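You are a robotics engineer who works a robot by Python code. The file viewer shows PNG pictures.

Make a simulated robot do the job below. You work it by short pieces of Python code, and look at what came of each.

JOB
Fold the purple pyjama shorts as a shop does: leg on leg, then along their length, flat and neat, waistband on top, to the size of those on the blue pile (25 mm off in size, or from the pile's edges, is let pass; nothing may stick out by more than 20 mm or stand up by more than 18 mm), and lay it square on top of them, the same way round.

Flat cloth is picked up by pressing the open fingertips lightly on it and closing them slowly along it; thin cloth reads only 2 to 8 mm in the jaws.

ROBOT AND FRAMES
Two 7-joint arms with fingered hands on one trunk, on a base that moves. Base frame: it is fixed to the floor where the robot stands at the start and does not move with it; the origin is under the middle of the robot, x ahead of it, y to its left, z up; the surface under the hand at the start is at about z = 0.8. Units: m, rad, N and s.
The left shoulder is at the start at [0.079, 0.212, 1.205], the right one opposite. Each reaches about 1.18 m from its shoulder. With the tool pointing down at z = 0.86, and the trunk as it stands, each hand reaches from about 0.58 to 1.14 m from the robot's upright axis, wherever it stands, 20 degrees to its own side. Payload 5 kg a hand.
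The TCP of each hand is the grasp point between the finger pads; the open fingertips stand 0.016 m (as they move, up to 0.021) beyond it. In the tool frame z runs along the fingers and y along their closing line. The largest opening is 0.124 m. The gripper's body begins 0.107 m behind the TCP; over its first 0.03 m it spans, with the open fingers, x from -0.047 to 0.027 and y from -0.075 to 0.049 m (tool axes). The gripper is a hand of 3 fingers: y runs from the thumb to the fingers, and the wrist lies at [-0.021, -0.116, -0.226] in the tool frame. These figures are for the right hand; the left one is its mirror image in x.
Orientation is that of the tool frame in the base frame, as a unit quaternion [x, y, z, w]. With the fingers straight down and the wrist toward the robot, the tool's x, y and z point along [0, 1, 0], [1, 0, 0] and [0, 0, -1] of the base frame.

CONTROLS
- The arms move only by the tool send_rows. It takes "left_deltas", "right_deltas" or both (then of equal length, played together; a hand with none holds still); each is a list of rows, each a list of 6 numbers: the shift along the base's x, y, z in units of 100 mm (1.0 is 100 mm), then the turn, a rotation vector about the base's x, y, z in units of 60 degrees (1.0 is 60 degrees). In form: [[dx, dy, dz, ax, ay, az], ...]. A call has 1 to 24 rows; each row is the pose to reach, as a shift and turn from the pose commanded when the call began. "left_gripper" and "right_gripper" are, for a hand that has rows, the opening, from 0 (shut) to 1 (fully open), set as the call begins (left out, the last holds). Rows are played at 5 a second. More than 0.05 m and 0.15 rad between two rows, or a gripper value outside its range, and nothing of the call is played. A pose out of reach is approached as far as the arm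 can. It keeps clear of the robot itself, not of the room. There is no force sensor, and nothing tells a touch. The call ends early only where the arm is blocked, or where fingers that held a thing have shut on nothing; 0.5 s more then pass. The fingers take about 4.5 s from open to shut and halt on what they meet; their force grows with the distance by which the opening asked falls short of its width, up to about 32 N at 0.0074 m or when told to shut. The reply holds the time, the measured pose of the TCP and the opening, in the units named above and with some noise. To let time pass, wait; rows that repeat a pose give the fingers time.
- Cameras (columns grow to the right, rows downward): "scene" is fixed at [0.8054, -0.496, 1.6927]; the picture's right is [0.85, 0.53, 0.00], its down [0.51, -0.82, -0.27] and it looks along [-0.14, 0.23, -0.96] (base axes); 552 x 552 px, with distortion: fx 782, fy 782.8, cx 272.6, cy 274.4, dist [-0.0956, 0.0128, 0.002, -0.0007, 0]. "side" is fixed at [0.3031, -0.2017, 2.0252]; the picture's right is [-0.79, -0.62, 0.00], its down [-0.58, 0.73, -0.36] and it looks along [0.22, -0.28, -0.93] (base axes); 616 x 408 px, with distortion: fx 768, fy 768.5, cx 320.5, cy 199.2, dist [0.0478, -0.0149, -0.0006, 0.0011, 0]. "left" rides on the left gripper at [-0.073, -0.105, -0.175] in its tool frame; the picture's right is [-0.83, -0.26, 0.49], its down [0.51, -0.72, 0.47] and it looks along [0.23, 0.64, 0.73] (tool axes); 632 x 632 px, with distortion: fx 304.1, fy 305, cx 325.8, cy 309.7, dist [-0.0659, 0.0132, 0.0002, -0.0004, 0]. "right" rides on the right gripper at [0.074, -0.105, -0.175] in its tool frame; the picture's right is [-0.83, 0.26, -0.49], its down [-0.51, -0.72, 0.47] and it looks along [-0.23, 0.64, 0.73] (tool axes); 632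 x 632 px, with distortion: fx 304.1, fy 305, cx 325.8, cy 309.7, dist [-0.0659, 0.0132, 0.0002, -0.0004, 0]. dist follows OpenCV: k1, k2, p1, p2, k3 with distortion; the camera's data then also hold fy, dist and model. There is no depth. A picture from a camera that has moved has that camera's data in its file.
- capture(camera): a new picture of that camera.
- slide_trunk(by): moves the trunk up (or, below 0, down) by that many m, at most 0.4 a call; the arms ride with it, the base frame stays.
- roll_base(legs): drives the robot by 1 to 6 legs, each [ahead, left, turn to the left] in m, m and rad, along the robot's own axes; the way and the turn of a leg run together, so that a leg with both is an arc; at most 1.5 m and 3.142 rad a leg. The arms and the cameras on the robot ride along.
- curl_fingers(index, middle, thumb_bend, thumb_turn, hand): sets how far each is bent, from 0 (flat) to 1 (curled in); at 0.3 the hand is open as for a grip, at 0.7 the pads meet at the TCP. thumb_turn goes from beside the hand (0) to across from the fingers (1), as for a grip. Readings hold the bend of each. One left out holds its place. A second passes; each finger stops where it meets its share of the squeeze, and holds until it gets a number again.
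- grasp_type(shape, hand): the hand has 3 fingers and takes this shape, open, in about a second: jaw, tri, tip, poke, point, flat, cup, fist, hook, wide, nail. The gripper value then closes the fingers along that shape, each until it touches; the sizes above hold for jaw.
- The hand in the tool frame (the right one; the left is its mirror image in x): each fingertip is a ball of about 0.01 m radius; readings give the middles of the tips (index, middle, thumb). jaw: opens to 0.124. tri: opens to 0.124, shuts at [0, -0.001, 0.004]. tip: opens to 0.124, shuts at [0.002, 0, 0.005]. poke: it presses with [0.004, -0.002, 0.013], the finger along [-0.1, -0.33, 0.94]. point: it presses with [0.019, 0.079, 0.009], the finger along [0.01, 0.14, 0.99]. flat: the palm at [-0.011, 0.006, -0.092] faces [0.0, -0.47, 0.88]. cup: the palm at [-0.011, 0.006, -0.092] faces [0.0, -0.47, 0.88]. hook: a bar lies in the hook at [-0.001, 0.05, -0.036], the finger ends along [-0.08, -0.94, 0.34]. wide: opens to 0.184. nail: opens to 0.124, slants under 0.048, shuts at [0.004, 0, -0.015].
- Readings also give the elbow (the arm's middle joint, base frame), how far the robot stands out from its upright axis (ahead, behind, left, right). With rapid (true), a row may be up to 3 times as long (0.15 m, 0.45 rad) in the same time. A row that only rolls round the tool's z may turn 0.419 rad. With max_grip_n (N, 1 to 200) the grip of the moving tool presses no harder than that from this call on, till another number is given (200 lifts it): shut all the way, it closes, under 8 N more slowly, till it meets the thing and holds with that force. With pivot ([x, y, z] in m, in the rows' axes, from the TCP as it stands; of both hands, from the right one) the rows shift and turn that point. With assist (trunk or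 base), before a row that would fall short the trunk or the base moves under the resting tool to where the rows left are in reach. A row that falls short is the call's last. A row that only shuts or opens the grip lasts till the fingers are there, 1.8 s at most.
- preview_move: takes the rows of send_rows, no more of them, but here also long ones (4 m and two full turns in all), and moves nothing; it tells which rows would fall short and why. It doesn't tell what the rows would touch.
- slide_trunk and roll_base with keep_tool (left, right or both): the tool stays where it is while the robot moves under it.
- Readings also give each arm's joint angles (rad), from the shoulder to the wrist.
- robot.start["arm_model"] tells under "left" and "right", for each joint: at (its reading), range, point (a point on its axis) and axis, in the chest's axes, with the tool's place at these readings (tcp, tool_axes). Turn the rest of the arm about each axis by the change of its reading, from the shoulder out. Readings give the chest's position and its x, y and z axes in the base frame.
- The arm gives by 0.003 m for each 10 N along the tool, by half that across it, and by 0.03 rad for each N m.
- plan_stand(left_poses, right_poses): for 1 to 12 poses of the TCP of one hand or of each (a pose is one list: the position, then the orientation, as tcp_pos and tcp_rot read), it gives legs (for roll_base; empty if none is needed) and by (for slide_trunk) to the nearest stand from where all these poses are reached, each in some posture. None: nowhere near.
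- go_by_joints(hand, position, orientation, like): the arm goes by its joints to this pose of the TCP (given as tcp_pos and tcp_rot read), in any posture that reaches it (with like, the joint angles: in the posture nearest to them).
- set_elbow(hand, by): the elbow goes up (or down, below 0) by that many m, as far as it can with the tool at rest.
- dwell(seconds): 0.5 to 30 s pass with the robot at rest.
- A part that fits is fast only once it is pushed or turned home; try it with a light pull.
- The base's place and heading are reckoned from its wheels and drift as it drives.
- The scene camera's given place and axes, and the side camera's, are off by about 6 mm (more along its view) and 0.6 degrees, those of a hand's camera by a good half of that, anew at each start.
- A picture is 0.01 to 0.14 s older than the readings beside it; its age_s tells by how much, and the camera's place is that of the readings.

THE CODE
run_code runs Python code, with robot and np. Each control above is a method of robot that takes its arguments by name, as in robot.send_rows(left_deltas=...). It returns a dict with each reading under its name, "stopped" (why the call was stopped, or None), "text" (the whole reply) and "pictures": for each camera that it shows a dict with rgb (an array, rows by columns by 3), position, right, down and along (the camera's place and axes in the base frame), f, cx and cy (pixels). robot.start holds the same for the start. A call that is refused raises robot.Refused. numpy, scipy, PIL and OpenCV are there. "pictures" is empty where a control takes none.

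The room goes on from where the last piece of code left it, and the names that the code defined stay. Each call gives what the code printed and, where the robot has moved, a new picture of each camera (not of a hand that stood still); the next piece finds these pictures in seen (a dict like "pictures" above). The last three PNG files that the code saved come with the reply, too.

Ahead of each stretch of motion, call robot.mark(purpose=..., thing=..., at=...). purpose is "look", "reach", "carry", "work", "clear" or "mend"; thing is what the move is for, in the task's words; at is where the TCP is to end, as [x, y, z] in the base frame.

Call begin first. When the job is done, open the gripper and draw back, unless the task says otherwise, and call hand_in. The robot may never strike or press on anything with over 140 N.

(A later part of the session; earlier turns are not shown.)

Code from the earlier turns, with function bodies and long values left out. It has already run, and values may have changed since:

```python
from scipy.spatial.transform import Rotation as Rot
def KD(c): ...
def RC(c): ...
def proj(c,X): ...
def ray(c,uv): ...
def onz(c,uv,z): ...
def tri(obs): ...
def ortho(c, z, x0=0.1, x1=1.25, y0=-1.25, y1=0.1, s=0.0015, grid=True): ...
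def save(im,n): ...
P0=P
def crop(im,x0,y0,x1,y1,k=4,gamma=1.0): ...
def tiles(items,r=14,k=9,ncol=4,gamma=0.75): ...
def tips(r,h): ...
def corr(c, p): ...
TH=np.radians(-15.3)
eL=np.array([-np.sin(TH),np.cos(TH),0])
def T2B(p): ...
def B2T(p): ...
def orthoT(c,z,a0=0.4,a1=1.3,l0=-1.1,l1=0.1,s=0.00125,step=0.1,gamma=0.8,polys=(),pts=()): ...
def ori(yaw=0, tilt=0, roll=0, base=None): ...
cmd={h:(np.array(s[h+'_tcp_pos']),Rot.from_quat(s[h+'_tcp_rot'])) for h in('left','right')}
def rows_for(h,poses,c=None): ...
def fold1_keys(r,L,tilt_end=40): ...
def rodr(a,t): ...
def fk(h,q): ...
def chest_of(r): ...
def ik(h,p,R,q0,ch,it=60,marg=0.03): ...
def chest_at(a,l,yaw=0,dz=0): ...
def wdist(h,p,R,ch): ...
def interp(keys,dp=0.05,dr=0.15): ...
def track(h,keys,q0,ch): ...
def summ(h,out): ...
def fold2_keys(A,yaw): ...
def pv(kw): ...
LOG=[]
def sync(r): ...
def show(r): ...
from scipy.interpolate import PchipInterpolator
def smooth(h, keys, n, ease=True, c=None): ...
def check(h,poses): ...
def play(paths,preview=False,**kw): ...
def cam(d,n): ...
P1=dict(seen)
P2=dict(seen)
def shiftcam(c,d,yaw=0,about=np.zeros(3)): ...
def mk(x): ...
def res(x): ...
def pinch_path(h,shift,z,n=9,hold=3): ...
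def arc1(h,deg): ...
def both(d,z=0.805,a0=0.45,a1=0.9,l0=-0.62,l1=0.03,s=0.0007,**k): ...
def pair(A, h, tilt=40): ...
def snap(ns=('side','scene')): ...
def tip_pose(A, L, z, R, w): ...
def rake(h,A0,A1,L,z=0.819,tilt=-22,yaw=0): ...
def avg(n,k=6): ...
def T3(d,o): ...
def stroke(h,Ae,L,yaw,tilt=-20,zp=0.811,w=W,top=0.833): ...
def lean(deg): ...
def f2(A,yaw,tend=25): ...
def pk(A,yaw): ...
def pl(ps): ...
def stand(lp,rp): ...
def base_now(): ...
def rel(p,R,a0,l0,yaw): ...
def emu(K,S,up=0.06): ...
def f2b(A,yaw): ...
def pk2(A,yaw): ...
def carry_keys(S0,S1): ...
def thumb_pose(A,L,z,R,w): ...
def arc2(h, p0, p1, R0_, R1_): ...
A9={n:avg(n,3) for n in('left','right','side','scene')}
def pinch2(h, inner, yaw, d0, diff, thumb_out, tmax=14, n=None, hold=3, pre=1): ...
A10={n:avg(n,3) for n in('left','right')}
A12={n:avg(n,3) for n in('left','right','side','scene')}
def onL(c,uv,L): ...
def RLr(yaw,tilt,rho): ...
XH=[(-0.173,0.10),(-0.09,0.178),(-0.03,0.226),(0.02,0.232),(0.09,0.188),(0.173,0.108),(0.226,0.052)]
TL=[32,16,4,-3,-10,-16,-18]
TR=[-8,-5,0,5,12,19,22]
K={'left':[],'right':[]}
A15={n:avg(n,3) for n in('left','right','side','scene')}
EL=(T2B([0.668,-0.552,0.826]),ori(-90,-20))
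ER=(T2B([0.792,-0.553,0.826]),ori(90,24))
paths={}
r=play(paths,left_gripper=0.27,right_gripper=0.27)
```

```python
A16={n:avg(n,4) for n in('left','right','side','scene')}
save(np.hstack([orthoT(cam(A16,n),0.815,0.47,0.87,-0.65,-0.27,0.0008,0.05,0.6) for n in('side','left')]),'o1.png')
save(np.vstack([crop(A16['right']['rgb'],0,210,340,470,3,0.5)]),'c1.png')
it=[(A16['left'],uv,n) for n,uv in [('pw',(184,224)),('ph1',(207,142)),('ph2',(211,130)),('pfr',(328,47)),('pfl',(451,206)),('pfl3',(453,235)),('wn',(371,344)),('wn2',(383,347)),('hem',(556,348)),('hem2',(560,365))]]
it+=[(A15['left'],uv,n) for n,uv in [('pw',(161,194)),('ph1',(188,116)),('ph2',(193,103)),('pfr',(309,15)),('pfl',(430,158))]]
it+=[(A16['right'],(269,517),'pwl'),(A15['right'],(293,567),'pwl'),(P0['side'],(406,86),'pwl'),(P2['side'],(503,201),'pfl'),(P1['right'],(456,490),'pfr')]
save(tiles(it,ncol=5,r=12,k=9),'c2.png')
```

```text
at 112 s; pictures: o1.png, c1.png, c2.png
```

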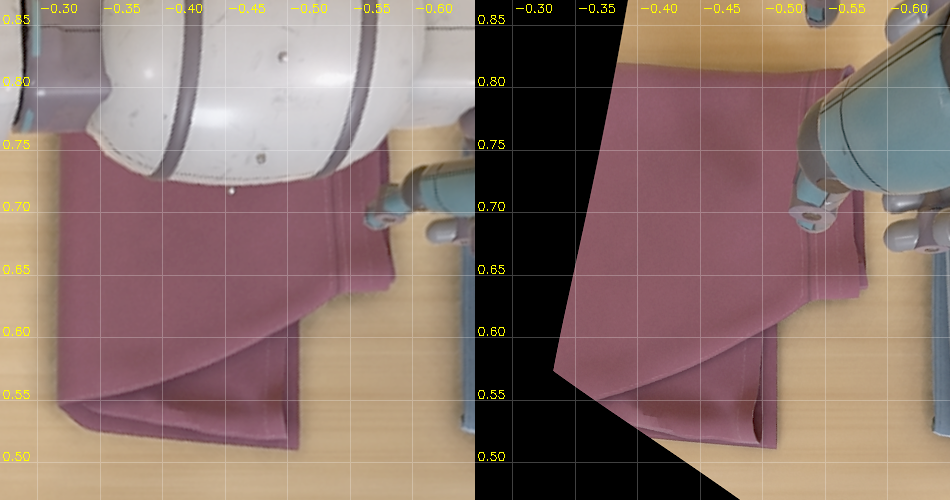

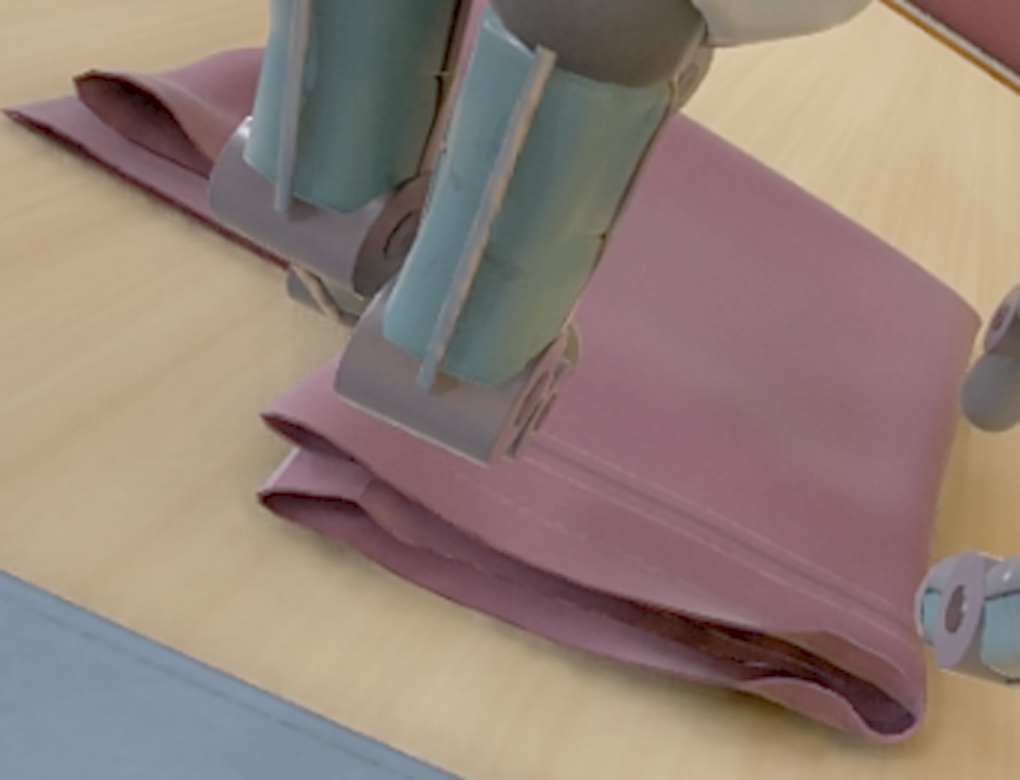

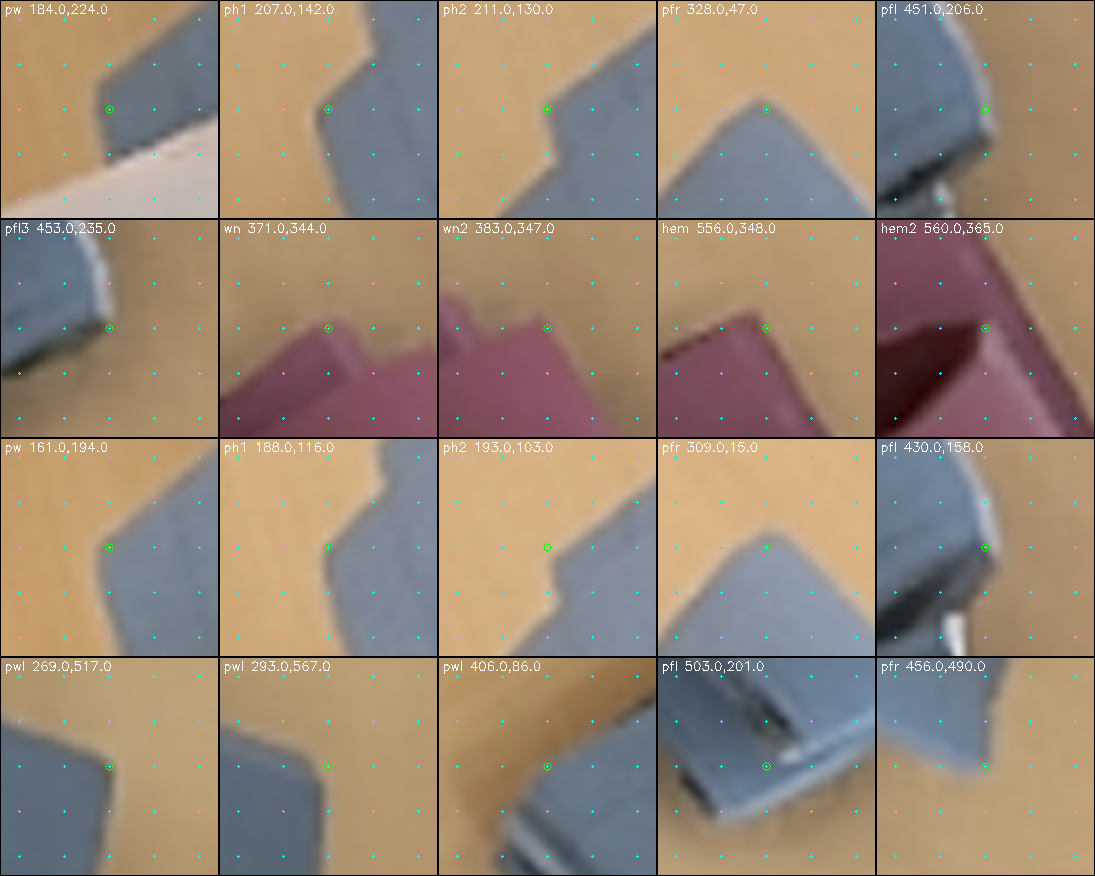

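```python
def TT(nm,o):
    X,e=tri([(cam(d,c),uv) for d,c,uv in o]); print(nm,np.round(B2T(X),4),[tuple(map(float,x)) for x in e]); return B2T(X)
PILE={}
PILE['wr']=TT('waist right',[(A16,'left',(182.5,221.7)),(A15,'left',(159.5,194)),(P0,'side',(488.3,32.5)),(P0,'right',(491.3,441.6))])
PILE['h1']=TT('hem1',[(A16,'left',(205.5,142)),(A15,'left',(187.5,116)),(P0,'side',(555.2,31.8)),(P0,'right',(521.5,511.3))])
PILE['h2']=TT('hem2',[(A16,'left',(210.5,129.6)),(A15,'left',(193.3,104.3)),(P0,'side',(566.6,32.4)),(P0,'right',(526.5,525))])
PILE['fr']=TT('fold right',[(A16,'left',(327.5,45.5)),(A15,'left',(309.5,13)),(P1,'right',(456.5,491))])
PILE['fl']=TT('fold left',[(A16,'left',(452,209)),(A15,'left',(431.3,160)),(P2,'side',(504.5,200.5))])
PILE['wl']=TT('waist left',[(A16,'right',(269.7,516.7)),(A15,'right',(292.5,567)),(P0,'side',(405.5,86))])
TT('my waist top corner',[(A16,'left',(382.5,345.7)),(A16,'right',(87,348.3)),(A16,'side',(423,182))])
TT('my waist low corner',[(A16,'left',(371.5,343)),(A16,'right',(86,375.5))])
TT('my hem low',[(A16,'left',(554.7,346)),(A16,'right',(1,247.5)),(A16,'side',(445,259))])
TT('my hem up',[(A16,'left',(560,364.5)),(A16,'right',(25,236.5))])
TT('my fold far',[(A16,'scene',(185.5,472)),(A16,'right',(326.5,317))])
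save(crop(A16['side']['rgb'],300,130,460,330,5,0.55),'c1.png')
```

```text
waist right [ 0.7879 -0.8416  0.835 ] [(-2.5, -0.5), (-1.4, 0.2), (0.3, 0.6), (-1.7, 0.9)]
hem1 [ 0.7163 -0.9408  0.8321] [(-2.2, -0.5), (-1.9, 0.2), (0.6, 1.1), (-1.8, 0.8)]
hem2 [ 0.7031 -0.9579  0.8302] [(-2.2, -0.5), (-2.1, 0.0), (0.9, 1.3), (-2.1, 0.5)]
fold right [ 0.5151 -0.9204  0.8413] [(-0.9, -0.7), (-1.1, -0.9), (-1.7, 0.5)]
fold left [ 0.5234 -0.6404  0.8501] [(-0.0, 2.1), (-1.1, -2.0), (0.2, 0.4)]
waist left [ 0.7888 -0.648   0.8438] [(1.1, -0.7), (1.4, 1.9), (0.2, 0.7)]
my waist top corner [ 0.6354 -0.5732  0.8115] [(-0.5, 5.2), (1.2, 0.8), (3.3, 0.1)]
my waist low corner [ 0.6438 -0.5861  0.8007] [(-0.8, 1.1), (-2.3, -0.2)]
my hem low [ 0.5107 -0.5118  0.8016] [(-5.5, 0.4), (-1.3, -2.7), (0.0, 1.4)]
my hem up [ 0.5153 -0.4957  0.809 ] [(-1.0, 1.6), (-2.1, -0.8)]
my fold far [ 0.8323 -0.3181  0.8095] [(0.1, 0.2), (-0.1, -0.1)]
at 112 s; pictures: c1.png
```

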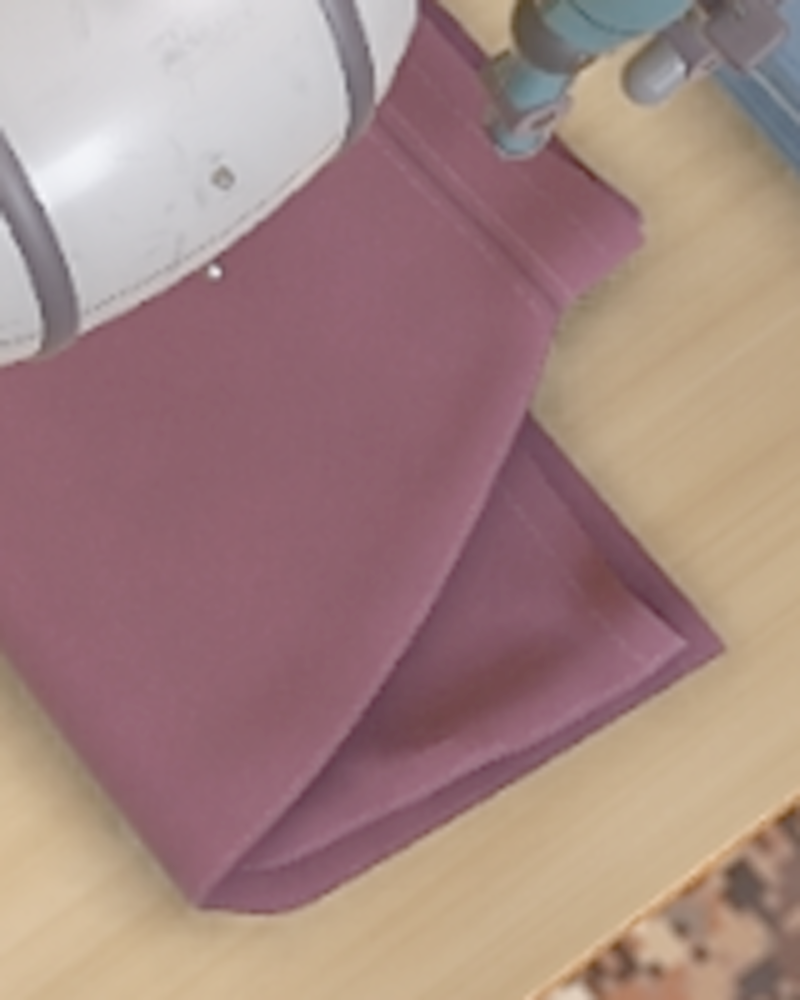

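```python
X,e=tri([(cam(A9,'left'),(239,112)),(cam(A12,'left'),(353,272)),(cam(A10,'left'),(266,152))]); print('bottle base',np.round(B2T(X),2),e)
X,e=tri([(cam(A9,'left'),(208,67)),(cam(A12,'left'),(336,241)),(cam(A10,'left'),(238,111))]); print('bottle top',np.round(B2T(X),2),e)
def grip_pose(inner,yaw,d,diff,thumb_out,tmax=24):
    if thumb_out:
        t=min(tmax,np.degrees(np.arcsin(min(.9,(diff+0.0015)/d)))); R=ori(yaw,t); off=[0,d/2-0.001,0.0052]
    else:
        t=min(tmax,np.degrees(np.arcsin(min(.9,(diff-0.0015)/d)))); R=ori(yaw,-t); off=[0,-d/2-0.001,0.0038]
    return (T2B(inner)-R.apply(off),R)
hovL=grip_pose([0.772,-0.373,0.865],-90,0.07,0.009,True); hovR=grip_pose([0.598,-0.373,0.865],90,0.07,0.009,False)
KL=[(T2B([0.672,-0.44,0.915]),ori(-90,-8)),(T2B([0.72,-0.34,0.90]),ori(-90,3)),hovL]
KR=[(T2B([0.78,-0.572,0.915]),ori(90,18)),(T2B([0.66,-0.53,0.915]),ori(90,8)),(T2B([0.605,-0.42,0.89]),ori(90,0)),hovR]
paths={'left':smooth('left',KL,12)+[hovL]*4,'right':smooth('right',KR,16)}
play(paths,True)
print([ (np.round(B2T(a[0])[:2],2),np.round(B2T(b[0])[:2],2)) for a,b in zip(paths['left'],paths['right'])])
```

```text
bottle base [ 0.77 -1.44  0.82] [array([0.8, 0.5]), array([-0.8,  0.5]), array([ 0.2, -1.1])]
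bottle top [ 0.76 -1.37  1.  ] [array([0.7, 0.2]), array([-1.4,  0.3]), array([ 1.2, -0.6])]
{'left': array([0.036, 0.053]), 'right': array([0.033, 0.055])} every row is in reach
[(array([ 0.67, -0.55]), array([ 0.79, -0.57])), (array([ 0.66, -0.53]), array([ 0.78, -0.57])), (array([ 0.66, -0.5 ]), array([ 0.77, -0.57])), (array([ 0.67, -0.47]), array([ 0.74, -0.57])), (array([ 0.67, -0.44]), array([ 0.71, -0.56])), (array([ 0.68, -0.41]), array([ 0.68, -0.54])), (array([ 0.69, -0.38]), array([ 0.66, -0.53])), (array([ 0.71, -0.35]), array([ 0.65, -0.51])), (array([ 0.73, -0.34]), array([ 0.63, -0.49])), (array([ 0.75, -0.34]), array([ 0.62, -0.46])), (array([ 0.76, -0.34]), array([ 0.61, -0.43])), (array([ 0.77, -0.34]), array([ 0.6 , -0.41])), (array([ 0.77, -0.34]), array([ 0.6 , -0.38])), (array([ 0.77, -0.34]), array([ 0.6 , -0.36])), (array([ 0.77, -0.34]), array([ 0.6 , -0.34])), (array([ 0.77, -0.34]), array([ 0.6 , -0.34]))]
at 112 s; pictures: scene, side
```

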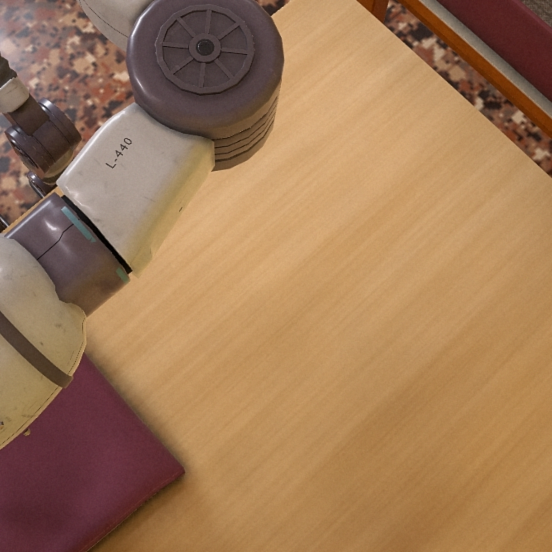

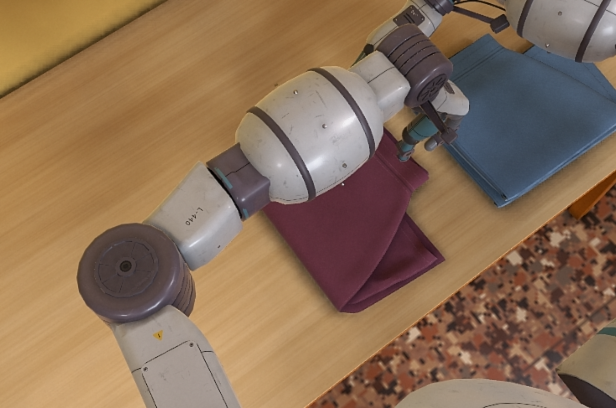

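```python
KL=[(T2B([0.668,-0.44,0.915]),ori(-90,-8)),(T2B([0.70,-0.345,0.90]),ori(-90,3)),hovL]
w0=(T2B([0.79,-0.585,0.915]),ori(90,20))
KR=[(T2B([0.70,-0.575,0.92]),ori(90,12)),(T2B([0.615,-0.50,0.91]),ori(90,4)),(T2B([0.60,-0.41,0.888]),ori(90,-2)),hovR]
paths={'left':smooth('left',KL,12)+[hovL]*6,'right':smooth('right',[w0],4,False)+smooth('right',KR,14,c={'right':w0})}
play(paths,True)
print([tuple(np.round(B2T(a[0]-b[0])[:2],2).tolist()) for a,b in zip(paths['left'],paths['right'])])
robot.mark(purpose='reach',thing='folded purple pyjama shorts, at the cross fold',at=list(hovL[0]))
r=play(paths,left_gripper=0.4,right_gripper=0.4); show(r)
A17={n:avg(n,3) for n in('left','right','side','scene')}
save(np.hstack([orthoT(cam(A17,n),0.812,0.47,0.87,-0.55,-0.25,0.0008,0.05,0.6) for n in('side','left','right')]),'o1.png')
```

```text
{'left': array([0.037, 0.06 ]), 'right': array([0.035, 0.049])} every row is in reach
[(-0.13, 0.02), (-0.13, 0.05), (-0.13, 0.08), (-0.13, 0.12), (-0.11, 0.15), (-0.08, 0.18), (-0.04, 0.21), (0.0, 0.23), (0.05, 0.22), (0.1, 0.2), (0.14, 0.17), (0.16, 0.14), (0.17, 0.11), (0.17, 0.08), (0.17, 0.05), (0.17, 0.02), (0.17, 0.01), (0.17, -0.0)]
t 115.7 stopped None base [0.0342, -0.2661, -0.263] chest [0.0901, -0.2833, 1.2146]
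left T [ 0.7721 -0.3386  0.8653] err mm [0.1 0.  0.3] rot err [ 0.27  0.14 -0.16] w 0.0494 bend [0.55, 0.54, 0.55, 1.0]
    tips [[-0.0079, 0.0344, 0.0043], [0.0152, 0.0345, 0.0043], [0.0001, -0.035, 0.0028]] q [1.737, 0.572, -1.388, 1.74, 1.679, -0.906, -0.576]
right T [ 0.598  -0.3377  0.8643] err mm [-0.  -0.9 -0.6] rot err [-0.09 -0.05 -0.36] w 0.0479 bend [0.54, 0.54, 0.56, 1.0]
    tips [[0.0074, 0.034, 0.0047], [-0.0159, 0.0339, 0.0051], [-0.0004, -0.0345, 0.0032]] q [1.717, 0.991, -1.412, 2.276, 1.489, -1.072, -0.335]
at 116 s; pictures: scene, right, left, side, o1.png
```

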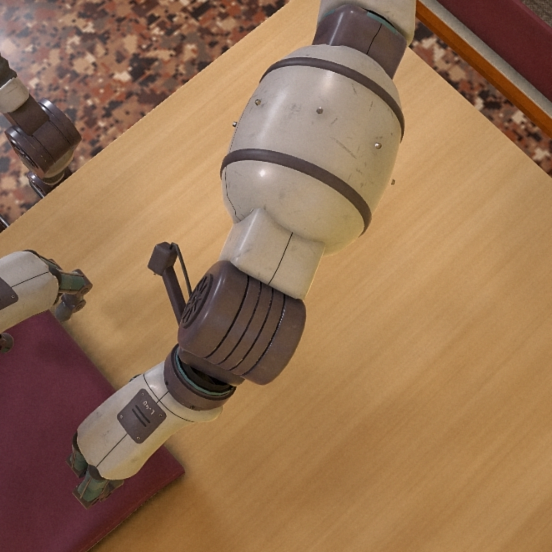

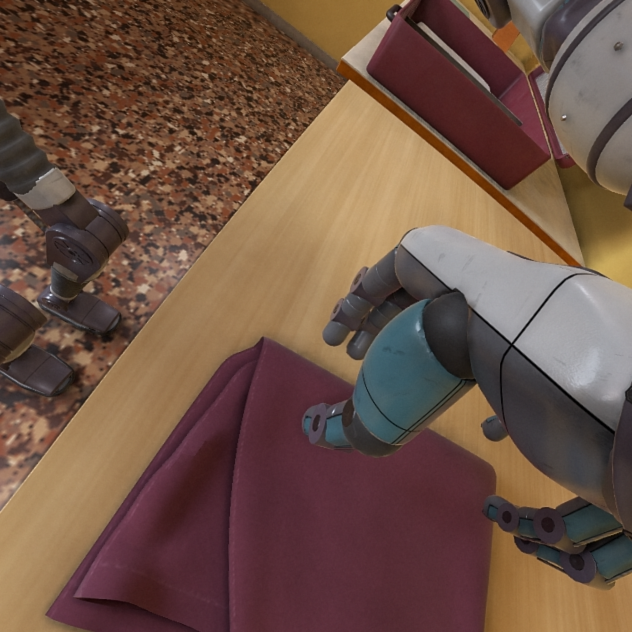

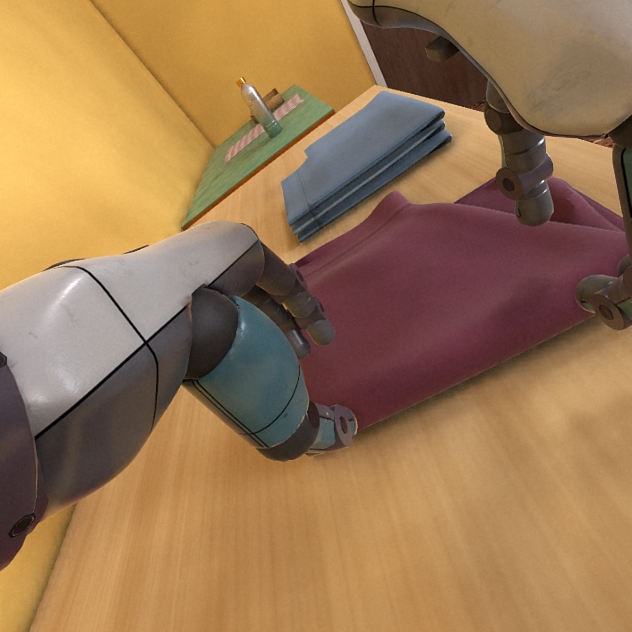

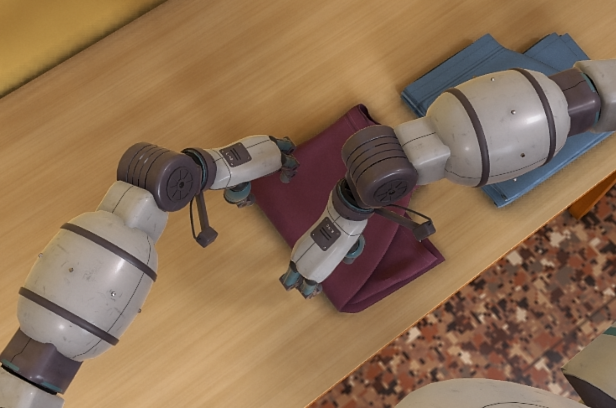

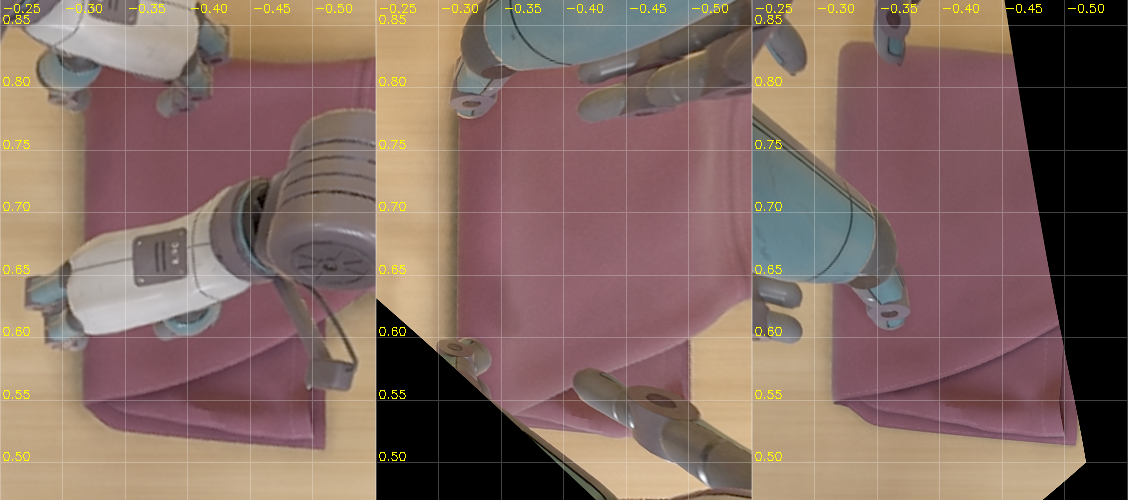

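```python
IL=[0.772,-0.372,0.8175]; IR=[0.598,-0.372,0.8175]
paths={'left':smooth('left',[grip_pose(IL,-90,0.07,0.008,True)],7),'right':smooth('right',[grip_pose(IR,90,0.069,0.008,False)],7)}
play(paths,True)
robot.mark(purpose='reach',thing='folded purple pyjama shorts, at the cross fold',at=list(paths['left'][-1][0]))
r=play(paths); show(r)
print(B2T(tips(r,'left')),B2T(tips(r,'right')))
```

```text
{'left': array([0.01 , 0.003]), 'right': array([0.01 , 0.003])} every row is in reach
t 117.6 stopped None base [0.0342, -0.2661, -0.263] chest [0.0894, -0.2829, 1.2161]
left T [ 0.7721 -0.3375  0.8203] err mm [0.1 0.1 2.3] rot err [ 0.13  0.23 -0.15] w 0.0494 bend [0.54, 0.54, 0.54, 1.0]
    tips [[-0.0079, 0.0343, 0.0044], [0.015, 0.0335, 0.0049], [0.0001, -0.035, 0.0028]] q [1.689, 0.56, -1.414, 1.703, 1.651, -0.874, -0.614]
right T [ 0.5981 -0.3373  0.8186] err mm [ 0.1 -1.   0.7] rot err [-0.14 -0.07 -0.34] w 0.0483 bend [0.54, 0.54, 0.55, 1.0]
    tips [[0.0074, 0.034, 0.0047], [-0.0159, 0.0339, 0.0051], [-0.0004, -0.0345, 0.0032]] q [1.641, 0.986, -1.44, 2.243, 1.419, -1.014, -0.37]
[[ 0.76414013 -0.3720786   0.82054789]
 [ 0.78703929 -0.37141149  0.81985247]
 [ 0.77228647 -0.30320549  0.81285488]] [[ 0.59091904 -0.30390001  0.81062951]
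 [ 0.61421825 -0.30417672  0.81026841]
 [ 0.59830482 -0.37198002  0.8187475 ]]
at 118 s; pictures: scene, right, left, side
```

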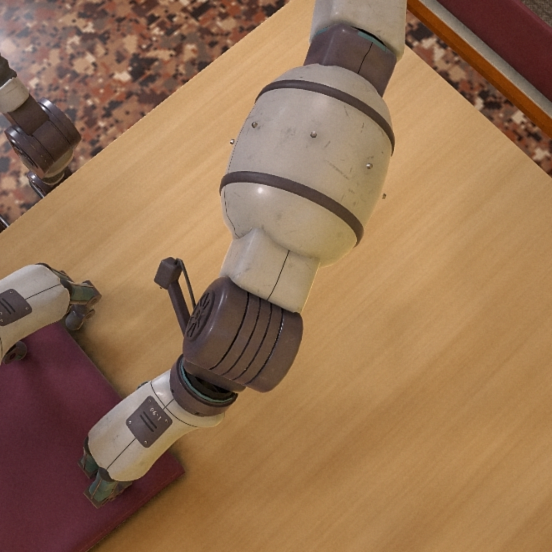

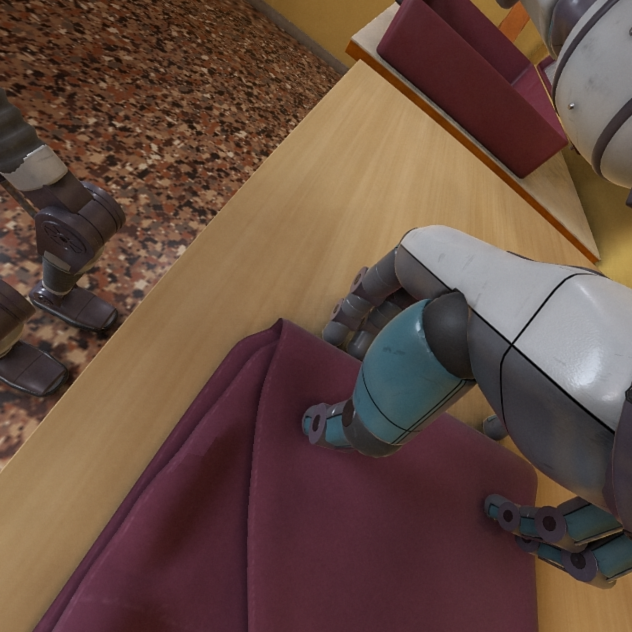

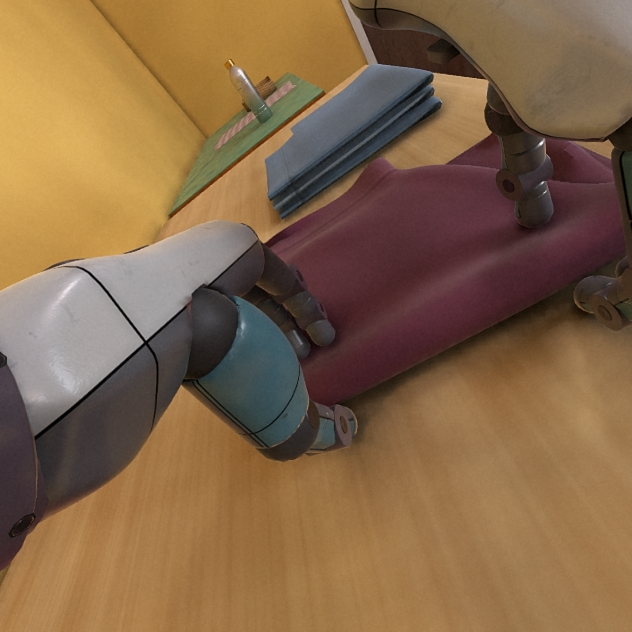

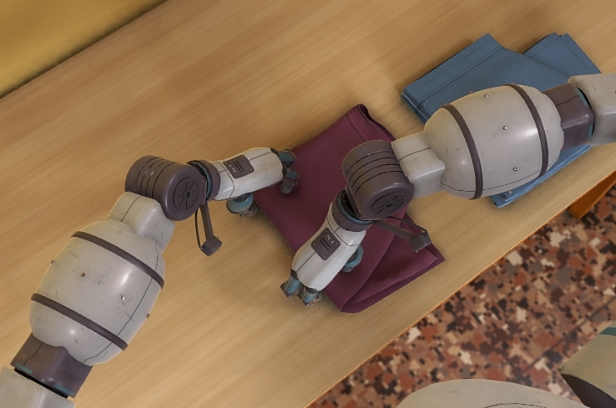

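```python
IL=[0.772,-0.372,0.8168]; IR=[0.598,-0.372,0.8155]
paths={'left':[grip_pose(IL,-90,max(0.024,0.07-0.0055*i),0.0075,True,18) for i in range(1,13)],
       'right':[grip_pose(IR,90,max(0.024,0.069-0.0055*i),0.0062,False,12) for i in range(1,13)]}
play(paths,True)
robot.mark(purpose='work',thing='folded purple pyjama shorts, at the cross fold',at=list(paths['left'][-1][0]))
r=play(paths,left_gripper=0,right_gripper=0); show(r)
print(B2T(tips(r,'left')),B2T(tips(r,'right')))
A18={n:avg(n,2) for n in('left','right')}
save(np.vstack([crop(A18['left']['rgb'],280,180,632,440,3,0.5),crop(A18['right']['rgb'],200,300,552,530,3,0.5)]),'c1.png')
```

```text
{'left': array([0.003, 0.044]), 'right': array([0.003, 0.034])} every row is in reach
t 120.7 stopped None base [0.0342, -0.2661, -0.263] chest [0.0892, -0.2824, 1.216]
left T [ 0.7714 -0.3596  0.8235] err mm [-0.6  0.3  5.2] rot err [ 0.14 -0.16  0.2 ] w 0.0 bend [0.7, 0.71, 0.64, 1.0]
    tips [[-0.0095, 0.0063, 0.0063], [0.0159, 0.0048, 0.0056], [-0.0006, -0.0213, 0.0044]] q [1.59, 0.565, -1.33, 1.695, 1.738, -0.778, -0.745]
right T [ 0.5986 -0.3582  0.8189] err mm [0.6 0.3 2.2] rot err [-0.05 -0.05 -0.29] w 0.0038 bend [0.71, 0.7, 0.64, 1.0]
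    tips [[0.0072, 0.006, 0.0046], [-0.0157, 0.0079, 0.0046], [-0.0005, -0.0197, 0.0026]] q [1.667, 0.983, -1.45, 2.246, 1.391, -1.108, -0.344]
[[ 0.76196538 -0.36754708  0.81940847]
 [ 0.78735888 -0.3658171   0.81968689]
 [ 0.77079158 -0.34066356  0.81277864]] [[ 0.59147465 -0.35321648  0.8132036 ]
 [ 0.61438402 -0.35146869  0.81284868]
 [ 0.59904414 -0.37805914  0.82022676]]
at 121 s; pictures: scene, right, left, side, c1.png
```

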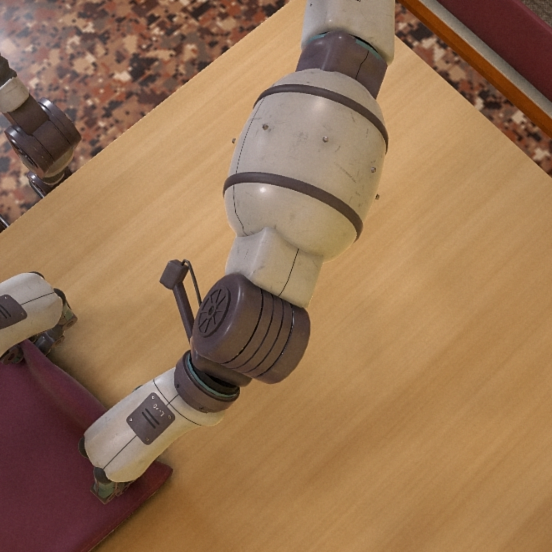

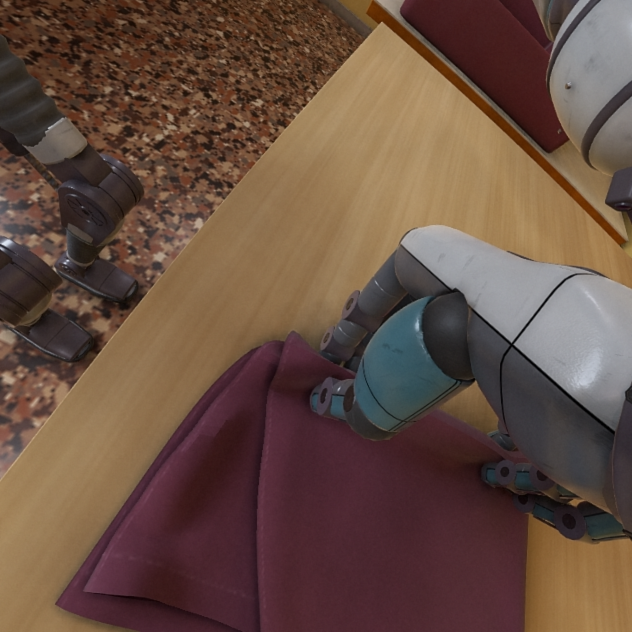

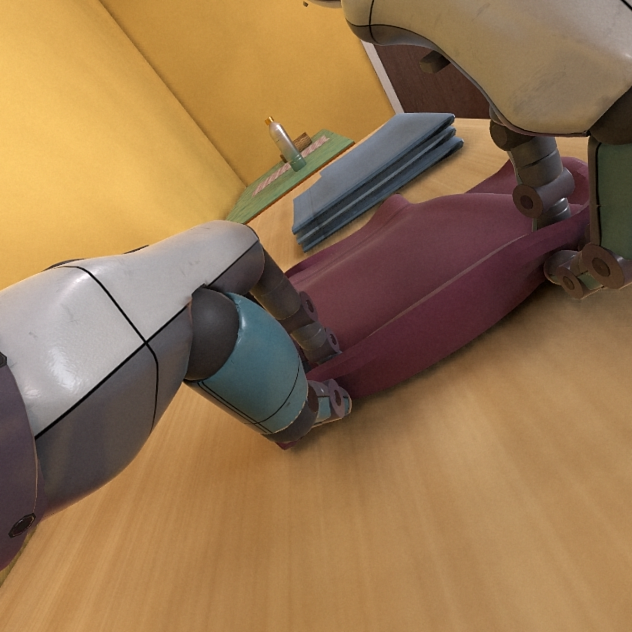

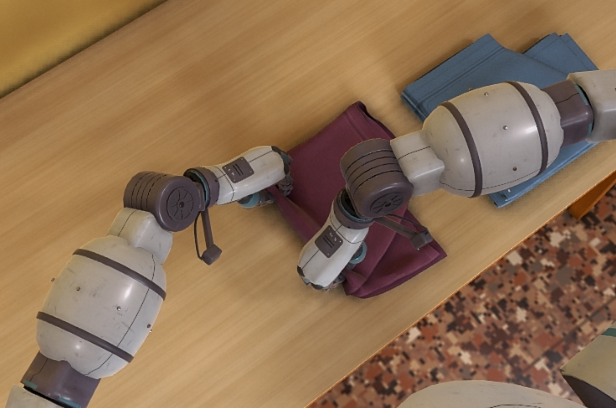

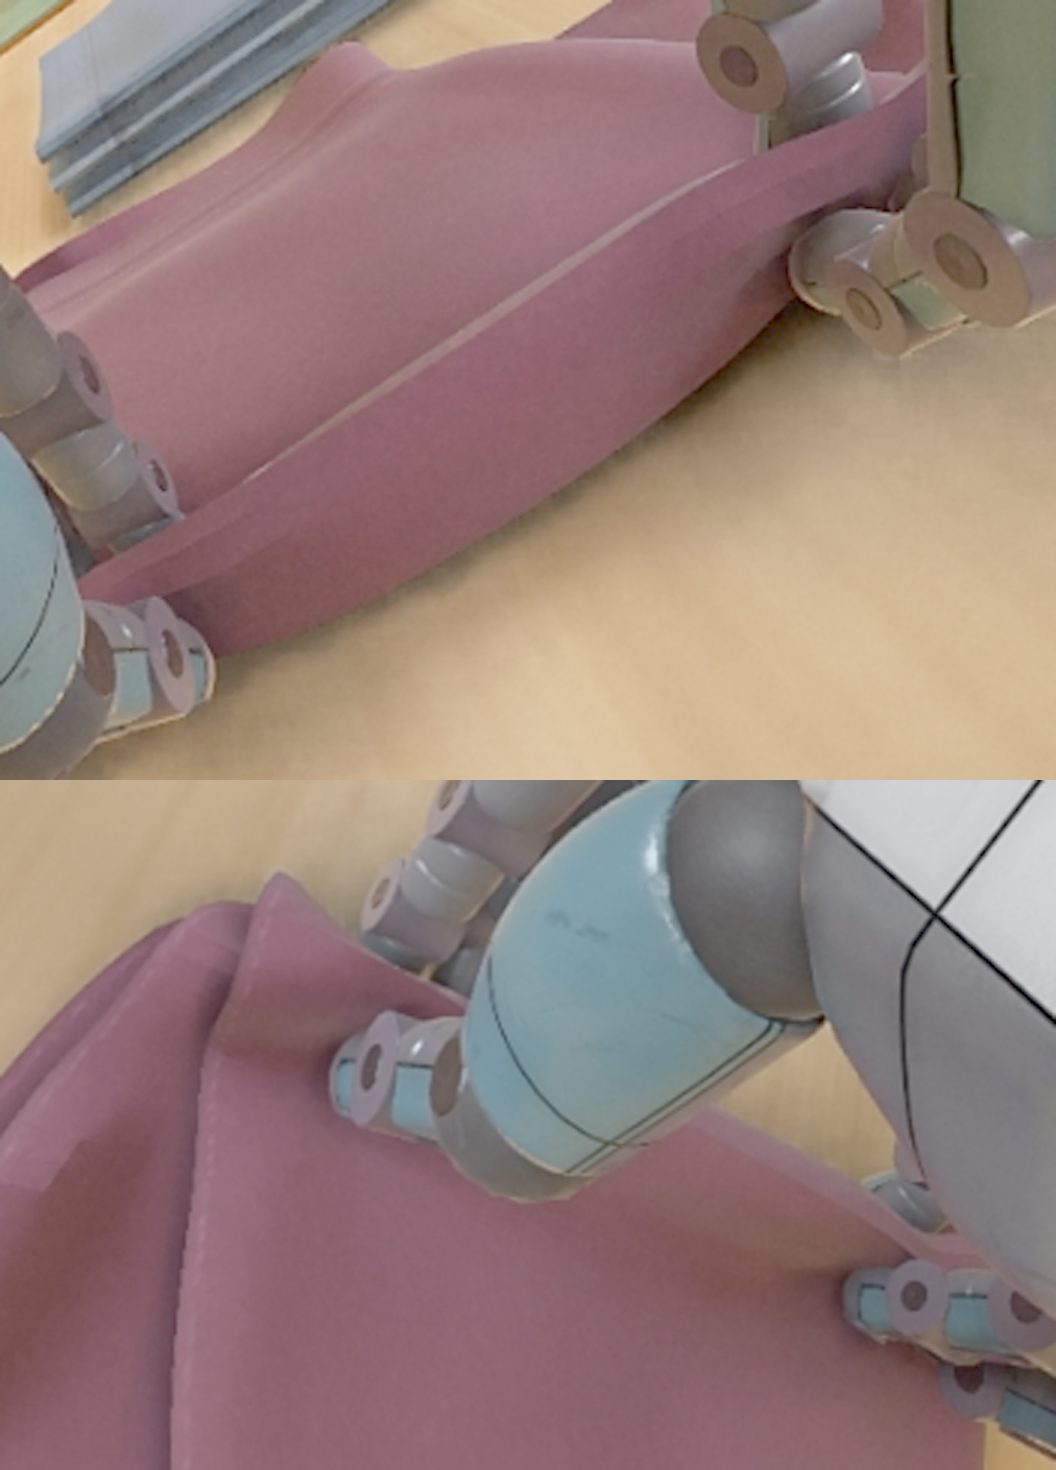

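```python
paths={'left':smooth('left',[(T2B([0.773,-0.366,0.85]),ori(-90,16)),(T2B([0.773,-0.395,0.905]),ori(-90,12))],7),
       'right':smooth('right',[(T2B([0.597,-0.366,0.847]),ori(90,-12)),(T2B([0.597,-0.395,0.902]),ori(90,-10))],7)}
play(paths,True)
robot.mark(purpose='carry',thing='folded purple pyjama shorts',at=list(paths['left'][-1][0]))
r=play(paths); show(r)
```

```text
{'left': array([0.02 , 0.022]), 'right': array([0.02 , 0.011])} every row is in reach
t 122.9 stopped None base [0.0342, -0.2661, -0.263] chest [0.0903, -0.2831, 1.2157]
left T [ 0.7714 -0.3961  0.9042] err mm [-1.6 -1.1 -0.8] rot err [ 0.03  0.22 -0.22] w 0.0 bend [0.68, 0.71, 0.65, 1.0]
    tips [[-0.0073, 0.0052, 0.0058], [0.0178, 0.0023, 0.0044], [-0.0009, -0.0203, 0.0053]] q [1.77, 0.49, -1.374, 1.719, 1.684, -0.874, -0.515]
right T [ 0.5985 -0.3958  0.9018] err mm [ 1.5 -0.8 -0.2] rot err [ 0.04  0.04 -0.17] w 0.0 bend [0.7, 0.7, 0.66, 1.0]
    tips [[0.0092, 0.0031, 0.0053], [-0.0125, 0.0057, 0.0067], [-0.0002, -0.0199, 0.0051]] q [1.766, 1.093, -1.361, 2.299, 1.59, -1.171, -0.408]
at 123 s; pictures: scene, right, left, side
```

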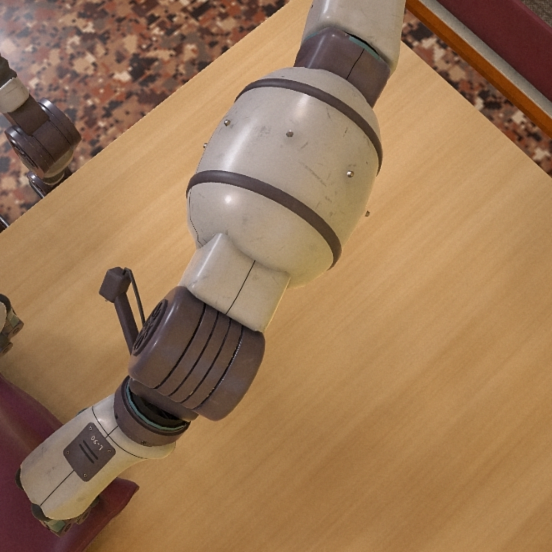

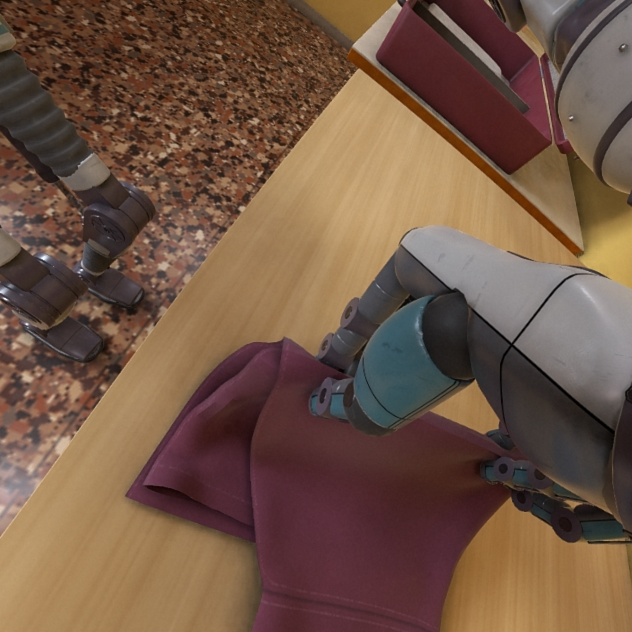

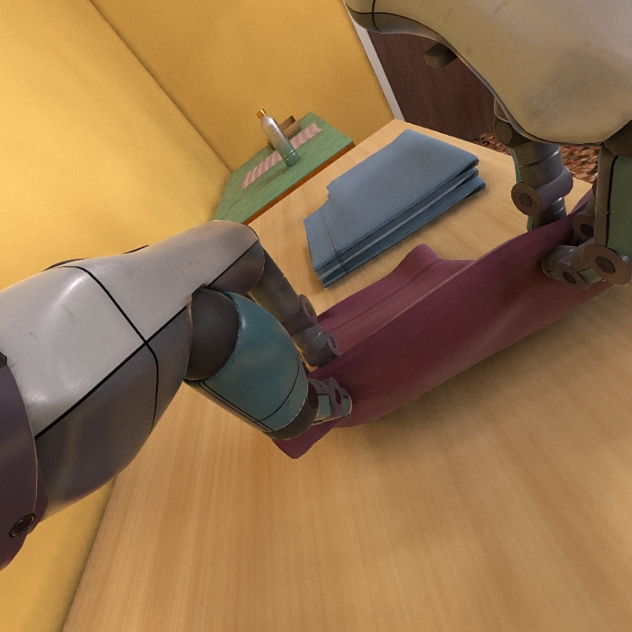

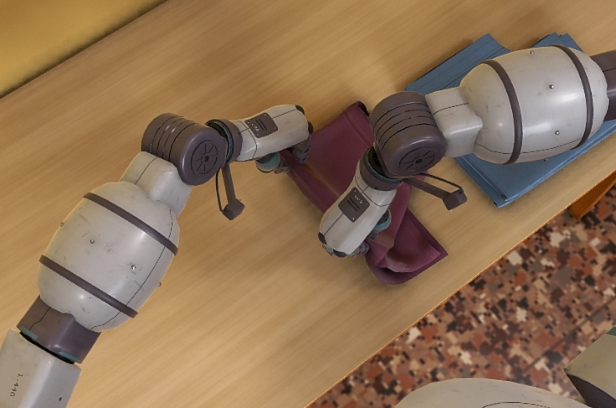

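```python
HS=0.0855
def duo(A,L,z,phi,ln=0,hs=None):
    hs=hs or HS; d=np.array([np.cos(np.radians(phi)),np.sin(np.radians(phi)),0])*hs; c=np.array([A,L,z])
    return {'left':(T2B(c+d),ori(-90+phi,ln)),'right':(T2B(c-d),ori(90+phi,-ln))}
LAY=[(0.81,-0.781,1.11,90,5),(0.795,-0.781,1.06,90,8),(0.70,-0.781,0.97,90,15),(0.60,-0.781,0.885,90,25),(0.558,-0.781,0.868,90,28),(0.52,-0.781,0.92,90,28)]
for S3 in [(0.15,-1.05,30),(0.10,-1.0,25),(0.08,-1.05,30),(0.05,-0.95,20),(0.12,-1.12,38)]:
    K={h:[duo(0.685,-0.45,1.03,0,8)[h],duo(0.70,-0.46,1.11,5,5)[h]]+[rel(*duo(*k)[h],*S3) for k in LAY] for h in cmd}
    t=pv({h+'_deltas':rows_for(h,K[h]) for h in K})
    ch=chest_at(*S3); ch_now=chest_of(LOG[-1]); out={}
    for h in K:
        o=track(h,K[h],LOG[-1][h+'_joint angles'],ch_now)
        b,hd=base_now(); Rz=Rot.from_euler('z',TH+np.radians(S3[2])-hd)
        out[h]=(summ(h,o),[np.round(B2T(T2B([S3[0],S3[1],0])+Rz.apply(o[i][2][3]-b)),2).tolist() for i in (2,6)])
    print(S3,t[:300]); print('   ',out)
```

```text
(0.15, -1.05, 30) left hand would fall short: row 7, 8 (row 7: joint 4 at its end (1 is at the shoulder); short by 0.02 m and 0.017 rad; the last pose is in reach with the trunk moved by 0.1 m; with assist the robot looks for a place from which the rows are in reach)
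    {'left': ('j2:0.77 j2:0.73 j4:0.62 j4:0.53 j4:0.23 j4:0.03 !0.020j4:0.03 !0.066j3:0.03', [[0.33, -0.41, 1.26], [0.06, -0.36, 1.12]]), 'right': ('j4:0.23 j4:0.34 j6:0.05 j6:0.13 j6:0.32 j4:0.25 j4:0.18 j4:0.12', [[0.8, -1.25, 1.2], [0.79, -1.22, 1.08]])}
(0.1, -1.0, 25) left hand would fall short: row 7, 8 (row 7: joint 4 at its end (1 is at the shoulder); short by 0.012 m and 0.017 rad; the last pose is in reach with the trunk moved by 0.1 m; with assist the robot looks for a place from which the rows are in reach)
    {'left': ('j2:0.77 j2:0.73 j4:0.67 j4:0.58 j4:0.27 j4:0.05 !0.018j4:0.03 !0.070j3:0.03', [[0.35, -0.38, 1.26], [0.12, -0.31, 1.11]]), 'right': ('j4:0.23 j4:0.34 j6:0.03 j6:0.12 j6:0.33 j4:0.30 j4:0.21 j4:0.13', [[0.73, -1.24, 1.23], [0.72, -1.26, 1.12]])}
(0.08, -1.05, 30) left hand would fall short: row 8 (row 8: joint 4 at its end (1 is at the shoulder); short by 0.014 m and 0.0 rad; the last pose is in reach with the trunk moved by 0.05 m; with assist the robot looks for a place from which the rows are in reach)
    {'left': ('j2:0.77 j2:0.73 j1:0.75 j4:0.72 j4:0.40 j4:0.17 j4:0.10 !0.021j4:0.03', [[0.31, -0.44, 1.26], [0.04, -0.37, 1.08]]), 'right': ('j4:0.23 j4:0.34 j6:0.03 j6:0.12 j6:0.34 j4:0.37 j4:0.28 j4:0.21', [[0.73, -1.24, 1.23], [0.72, -1.26, 1.13]])}
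(0.05, -0.95, 20) left hand would fall short: row 8 (row 8: joint 4 at its end (1 is at the shoulder); short by 0.058 m and 0.0 rad; the last pose is in reach with the trunk moved by 0.1 m; with assist the robot looks for a place from which the rows are in reach)
    {'left': ('j2:0.77 j2:0.73 j1:0.74 j4:0.64 j4:0.32 j4:0.09 !0.006j4:0.03 !0.062j4:0.03', [[0.36, -0.37, 1.27], [0.17, -0.28, 1.09]]), 'right': ('j4:0.23 j4:0.34 j6:0.03 j6:0.13 j6:0.38 j4:0.37 j4:0.26 j4:0.18', [[0.66, -1.21, 1.27], [0.65, -1.27, 1.18]])}
(0.12, -1.12, 38) every row is in reach
    {'left': ('j2:0.77 j2:0.73 j1:0.77 j4:0.76 j4:0.45 j4:0.24 j4:0.17 j4:0.06', [[0.28, -0.49, 1.26], [-0.03, -0.45, 1.08]]), 'right': ('j4:0.23 j4:0.34 j6:0.05 j6:0.13 j6:0.33 j4:0.36 j4:0.29 j4:0.22', [[0.79, -1.25, 1.2], [0.78, -1.23, 1.09]])}
at 123 s; pictures: scene, side
```

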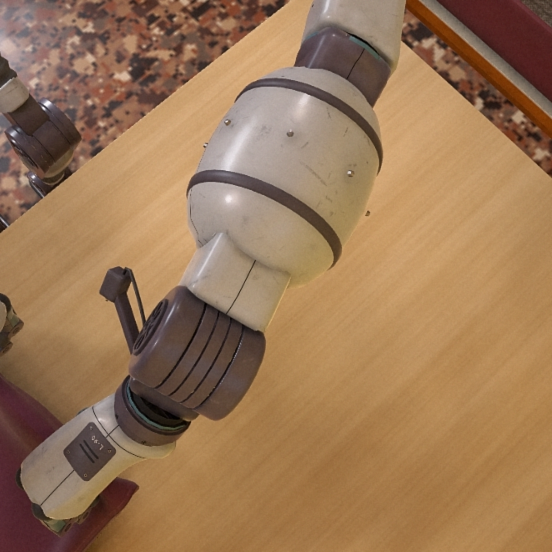

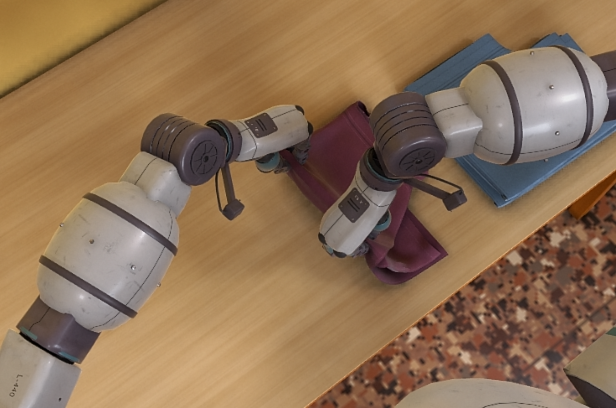

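```python
S3=(0.05,-1.07,33)
K={h:[duo(0.685,-0.45,1.03,0,8)[h],duo(0.70,-0.46,1.11,5,5)[h]]+[rel(*duo(*k)[h],*S3) for k in LAY] for h in cmd}
t=pv({h+'_deltas':rows_for(h,K[h]) for h in K}); print(t)
print([np.round(B2T(K[h][2][0]),3) for h in K])
up={h:[duo(0.685,-0.44,0.98,0,9)[h],duo(0.69,-0.47,1.06,0,6)[h],duo(0.705,-0.465,1.115,8,5)[h]] for h in cmd}
c_end=B2T((K['left'][2][0]+K['right'][2][0])/2); print(c_end)
ks=[(0.685,-0.44,0.98,0,9),(0.69,-0.47,1.06,0,6),(0.70,-0.465,1.11,6,5),(0.75,-0.44,1.125,30,5),(c_end[0]-0.02,c_end[1],1.125,57,5)]
# smooth in the pair's own coordinates so the hands keep their spacing
def duo_path(k0,ks,n):
    Q=np.array([k0]+list(ks),float); d=np.linalg.norm(np.diff(Q[:,:3],axis=0),axis=1)+np.abs(np.diff(Q[:,3]))*0.0025+1e-6
    u=np.r_[0,np.cumsum(d)]/d.sum(); v=np.minimum(1,np.minimum((np.arange(n)+1)/3.,(n-np.arange(n))/3.5)); t=np.clip(np.cumsum(v)/v.sum(),0,1); u[-1]=1
    q=PchipInterpolator(u,Q)(t); return {h:[duo(*x)[h] for x in q] for h in('left','right')}
paths=duo_path((0.685,-0.395,0.9035,0,11),ks,22)
play(paths,True)
```

```text
every row is in reach
[array([ 0.945, -0.344,  1.11 ]), array([ 0.852, -0.488,  1.11 ])]
[ 0.89868059 -0.41598548  1.11      ]
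{'left': array([0.03 , 0.114]), 'right': array([0.03 , 0.114])} every row is in reach
at 123 s; pictures: scene, side
```

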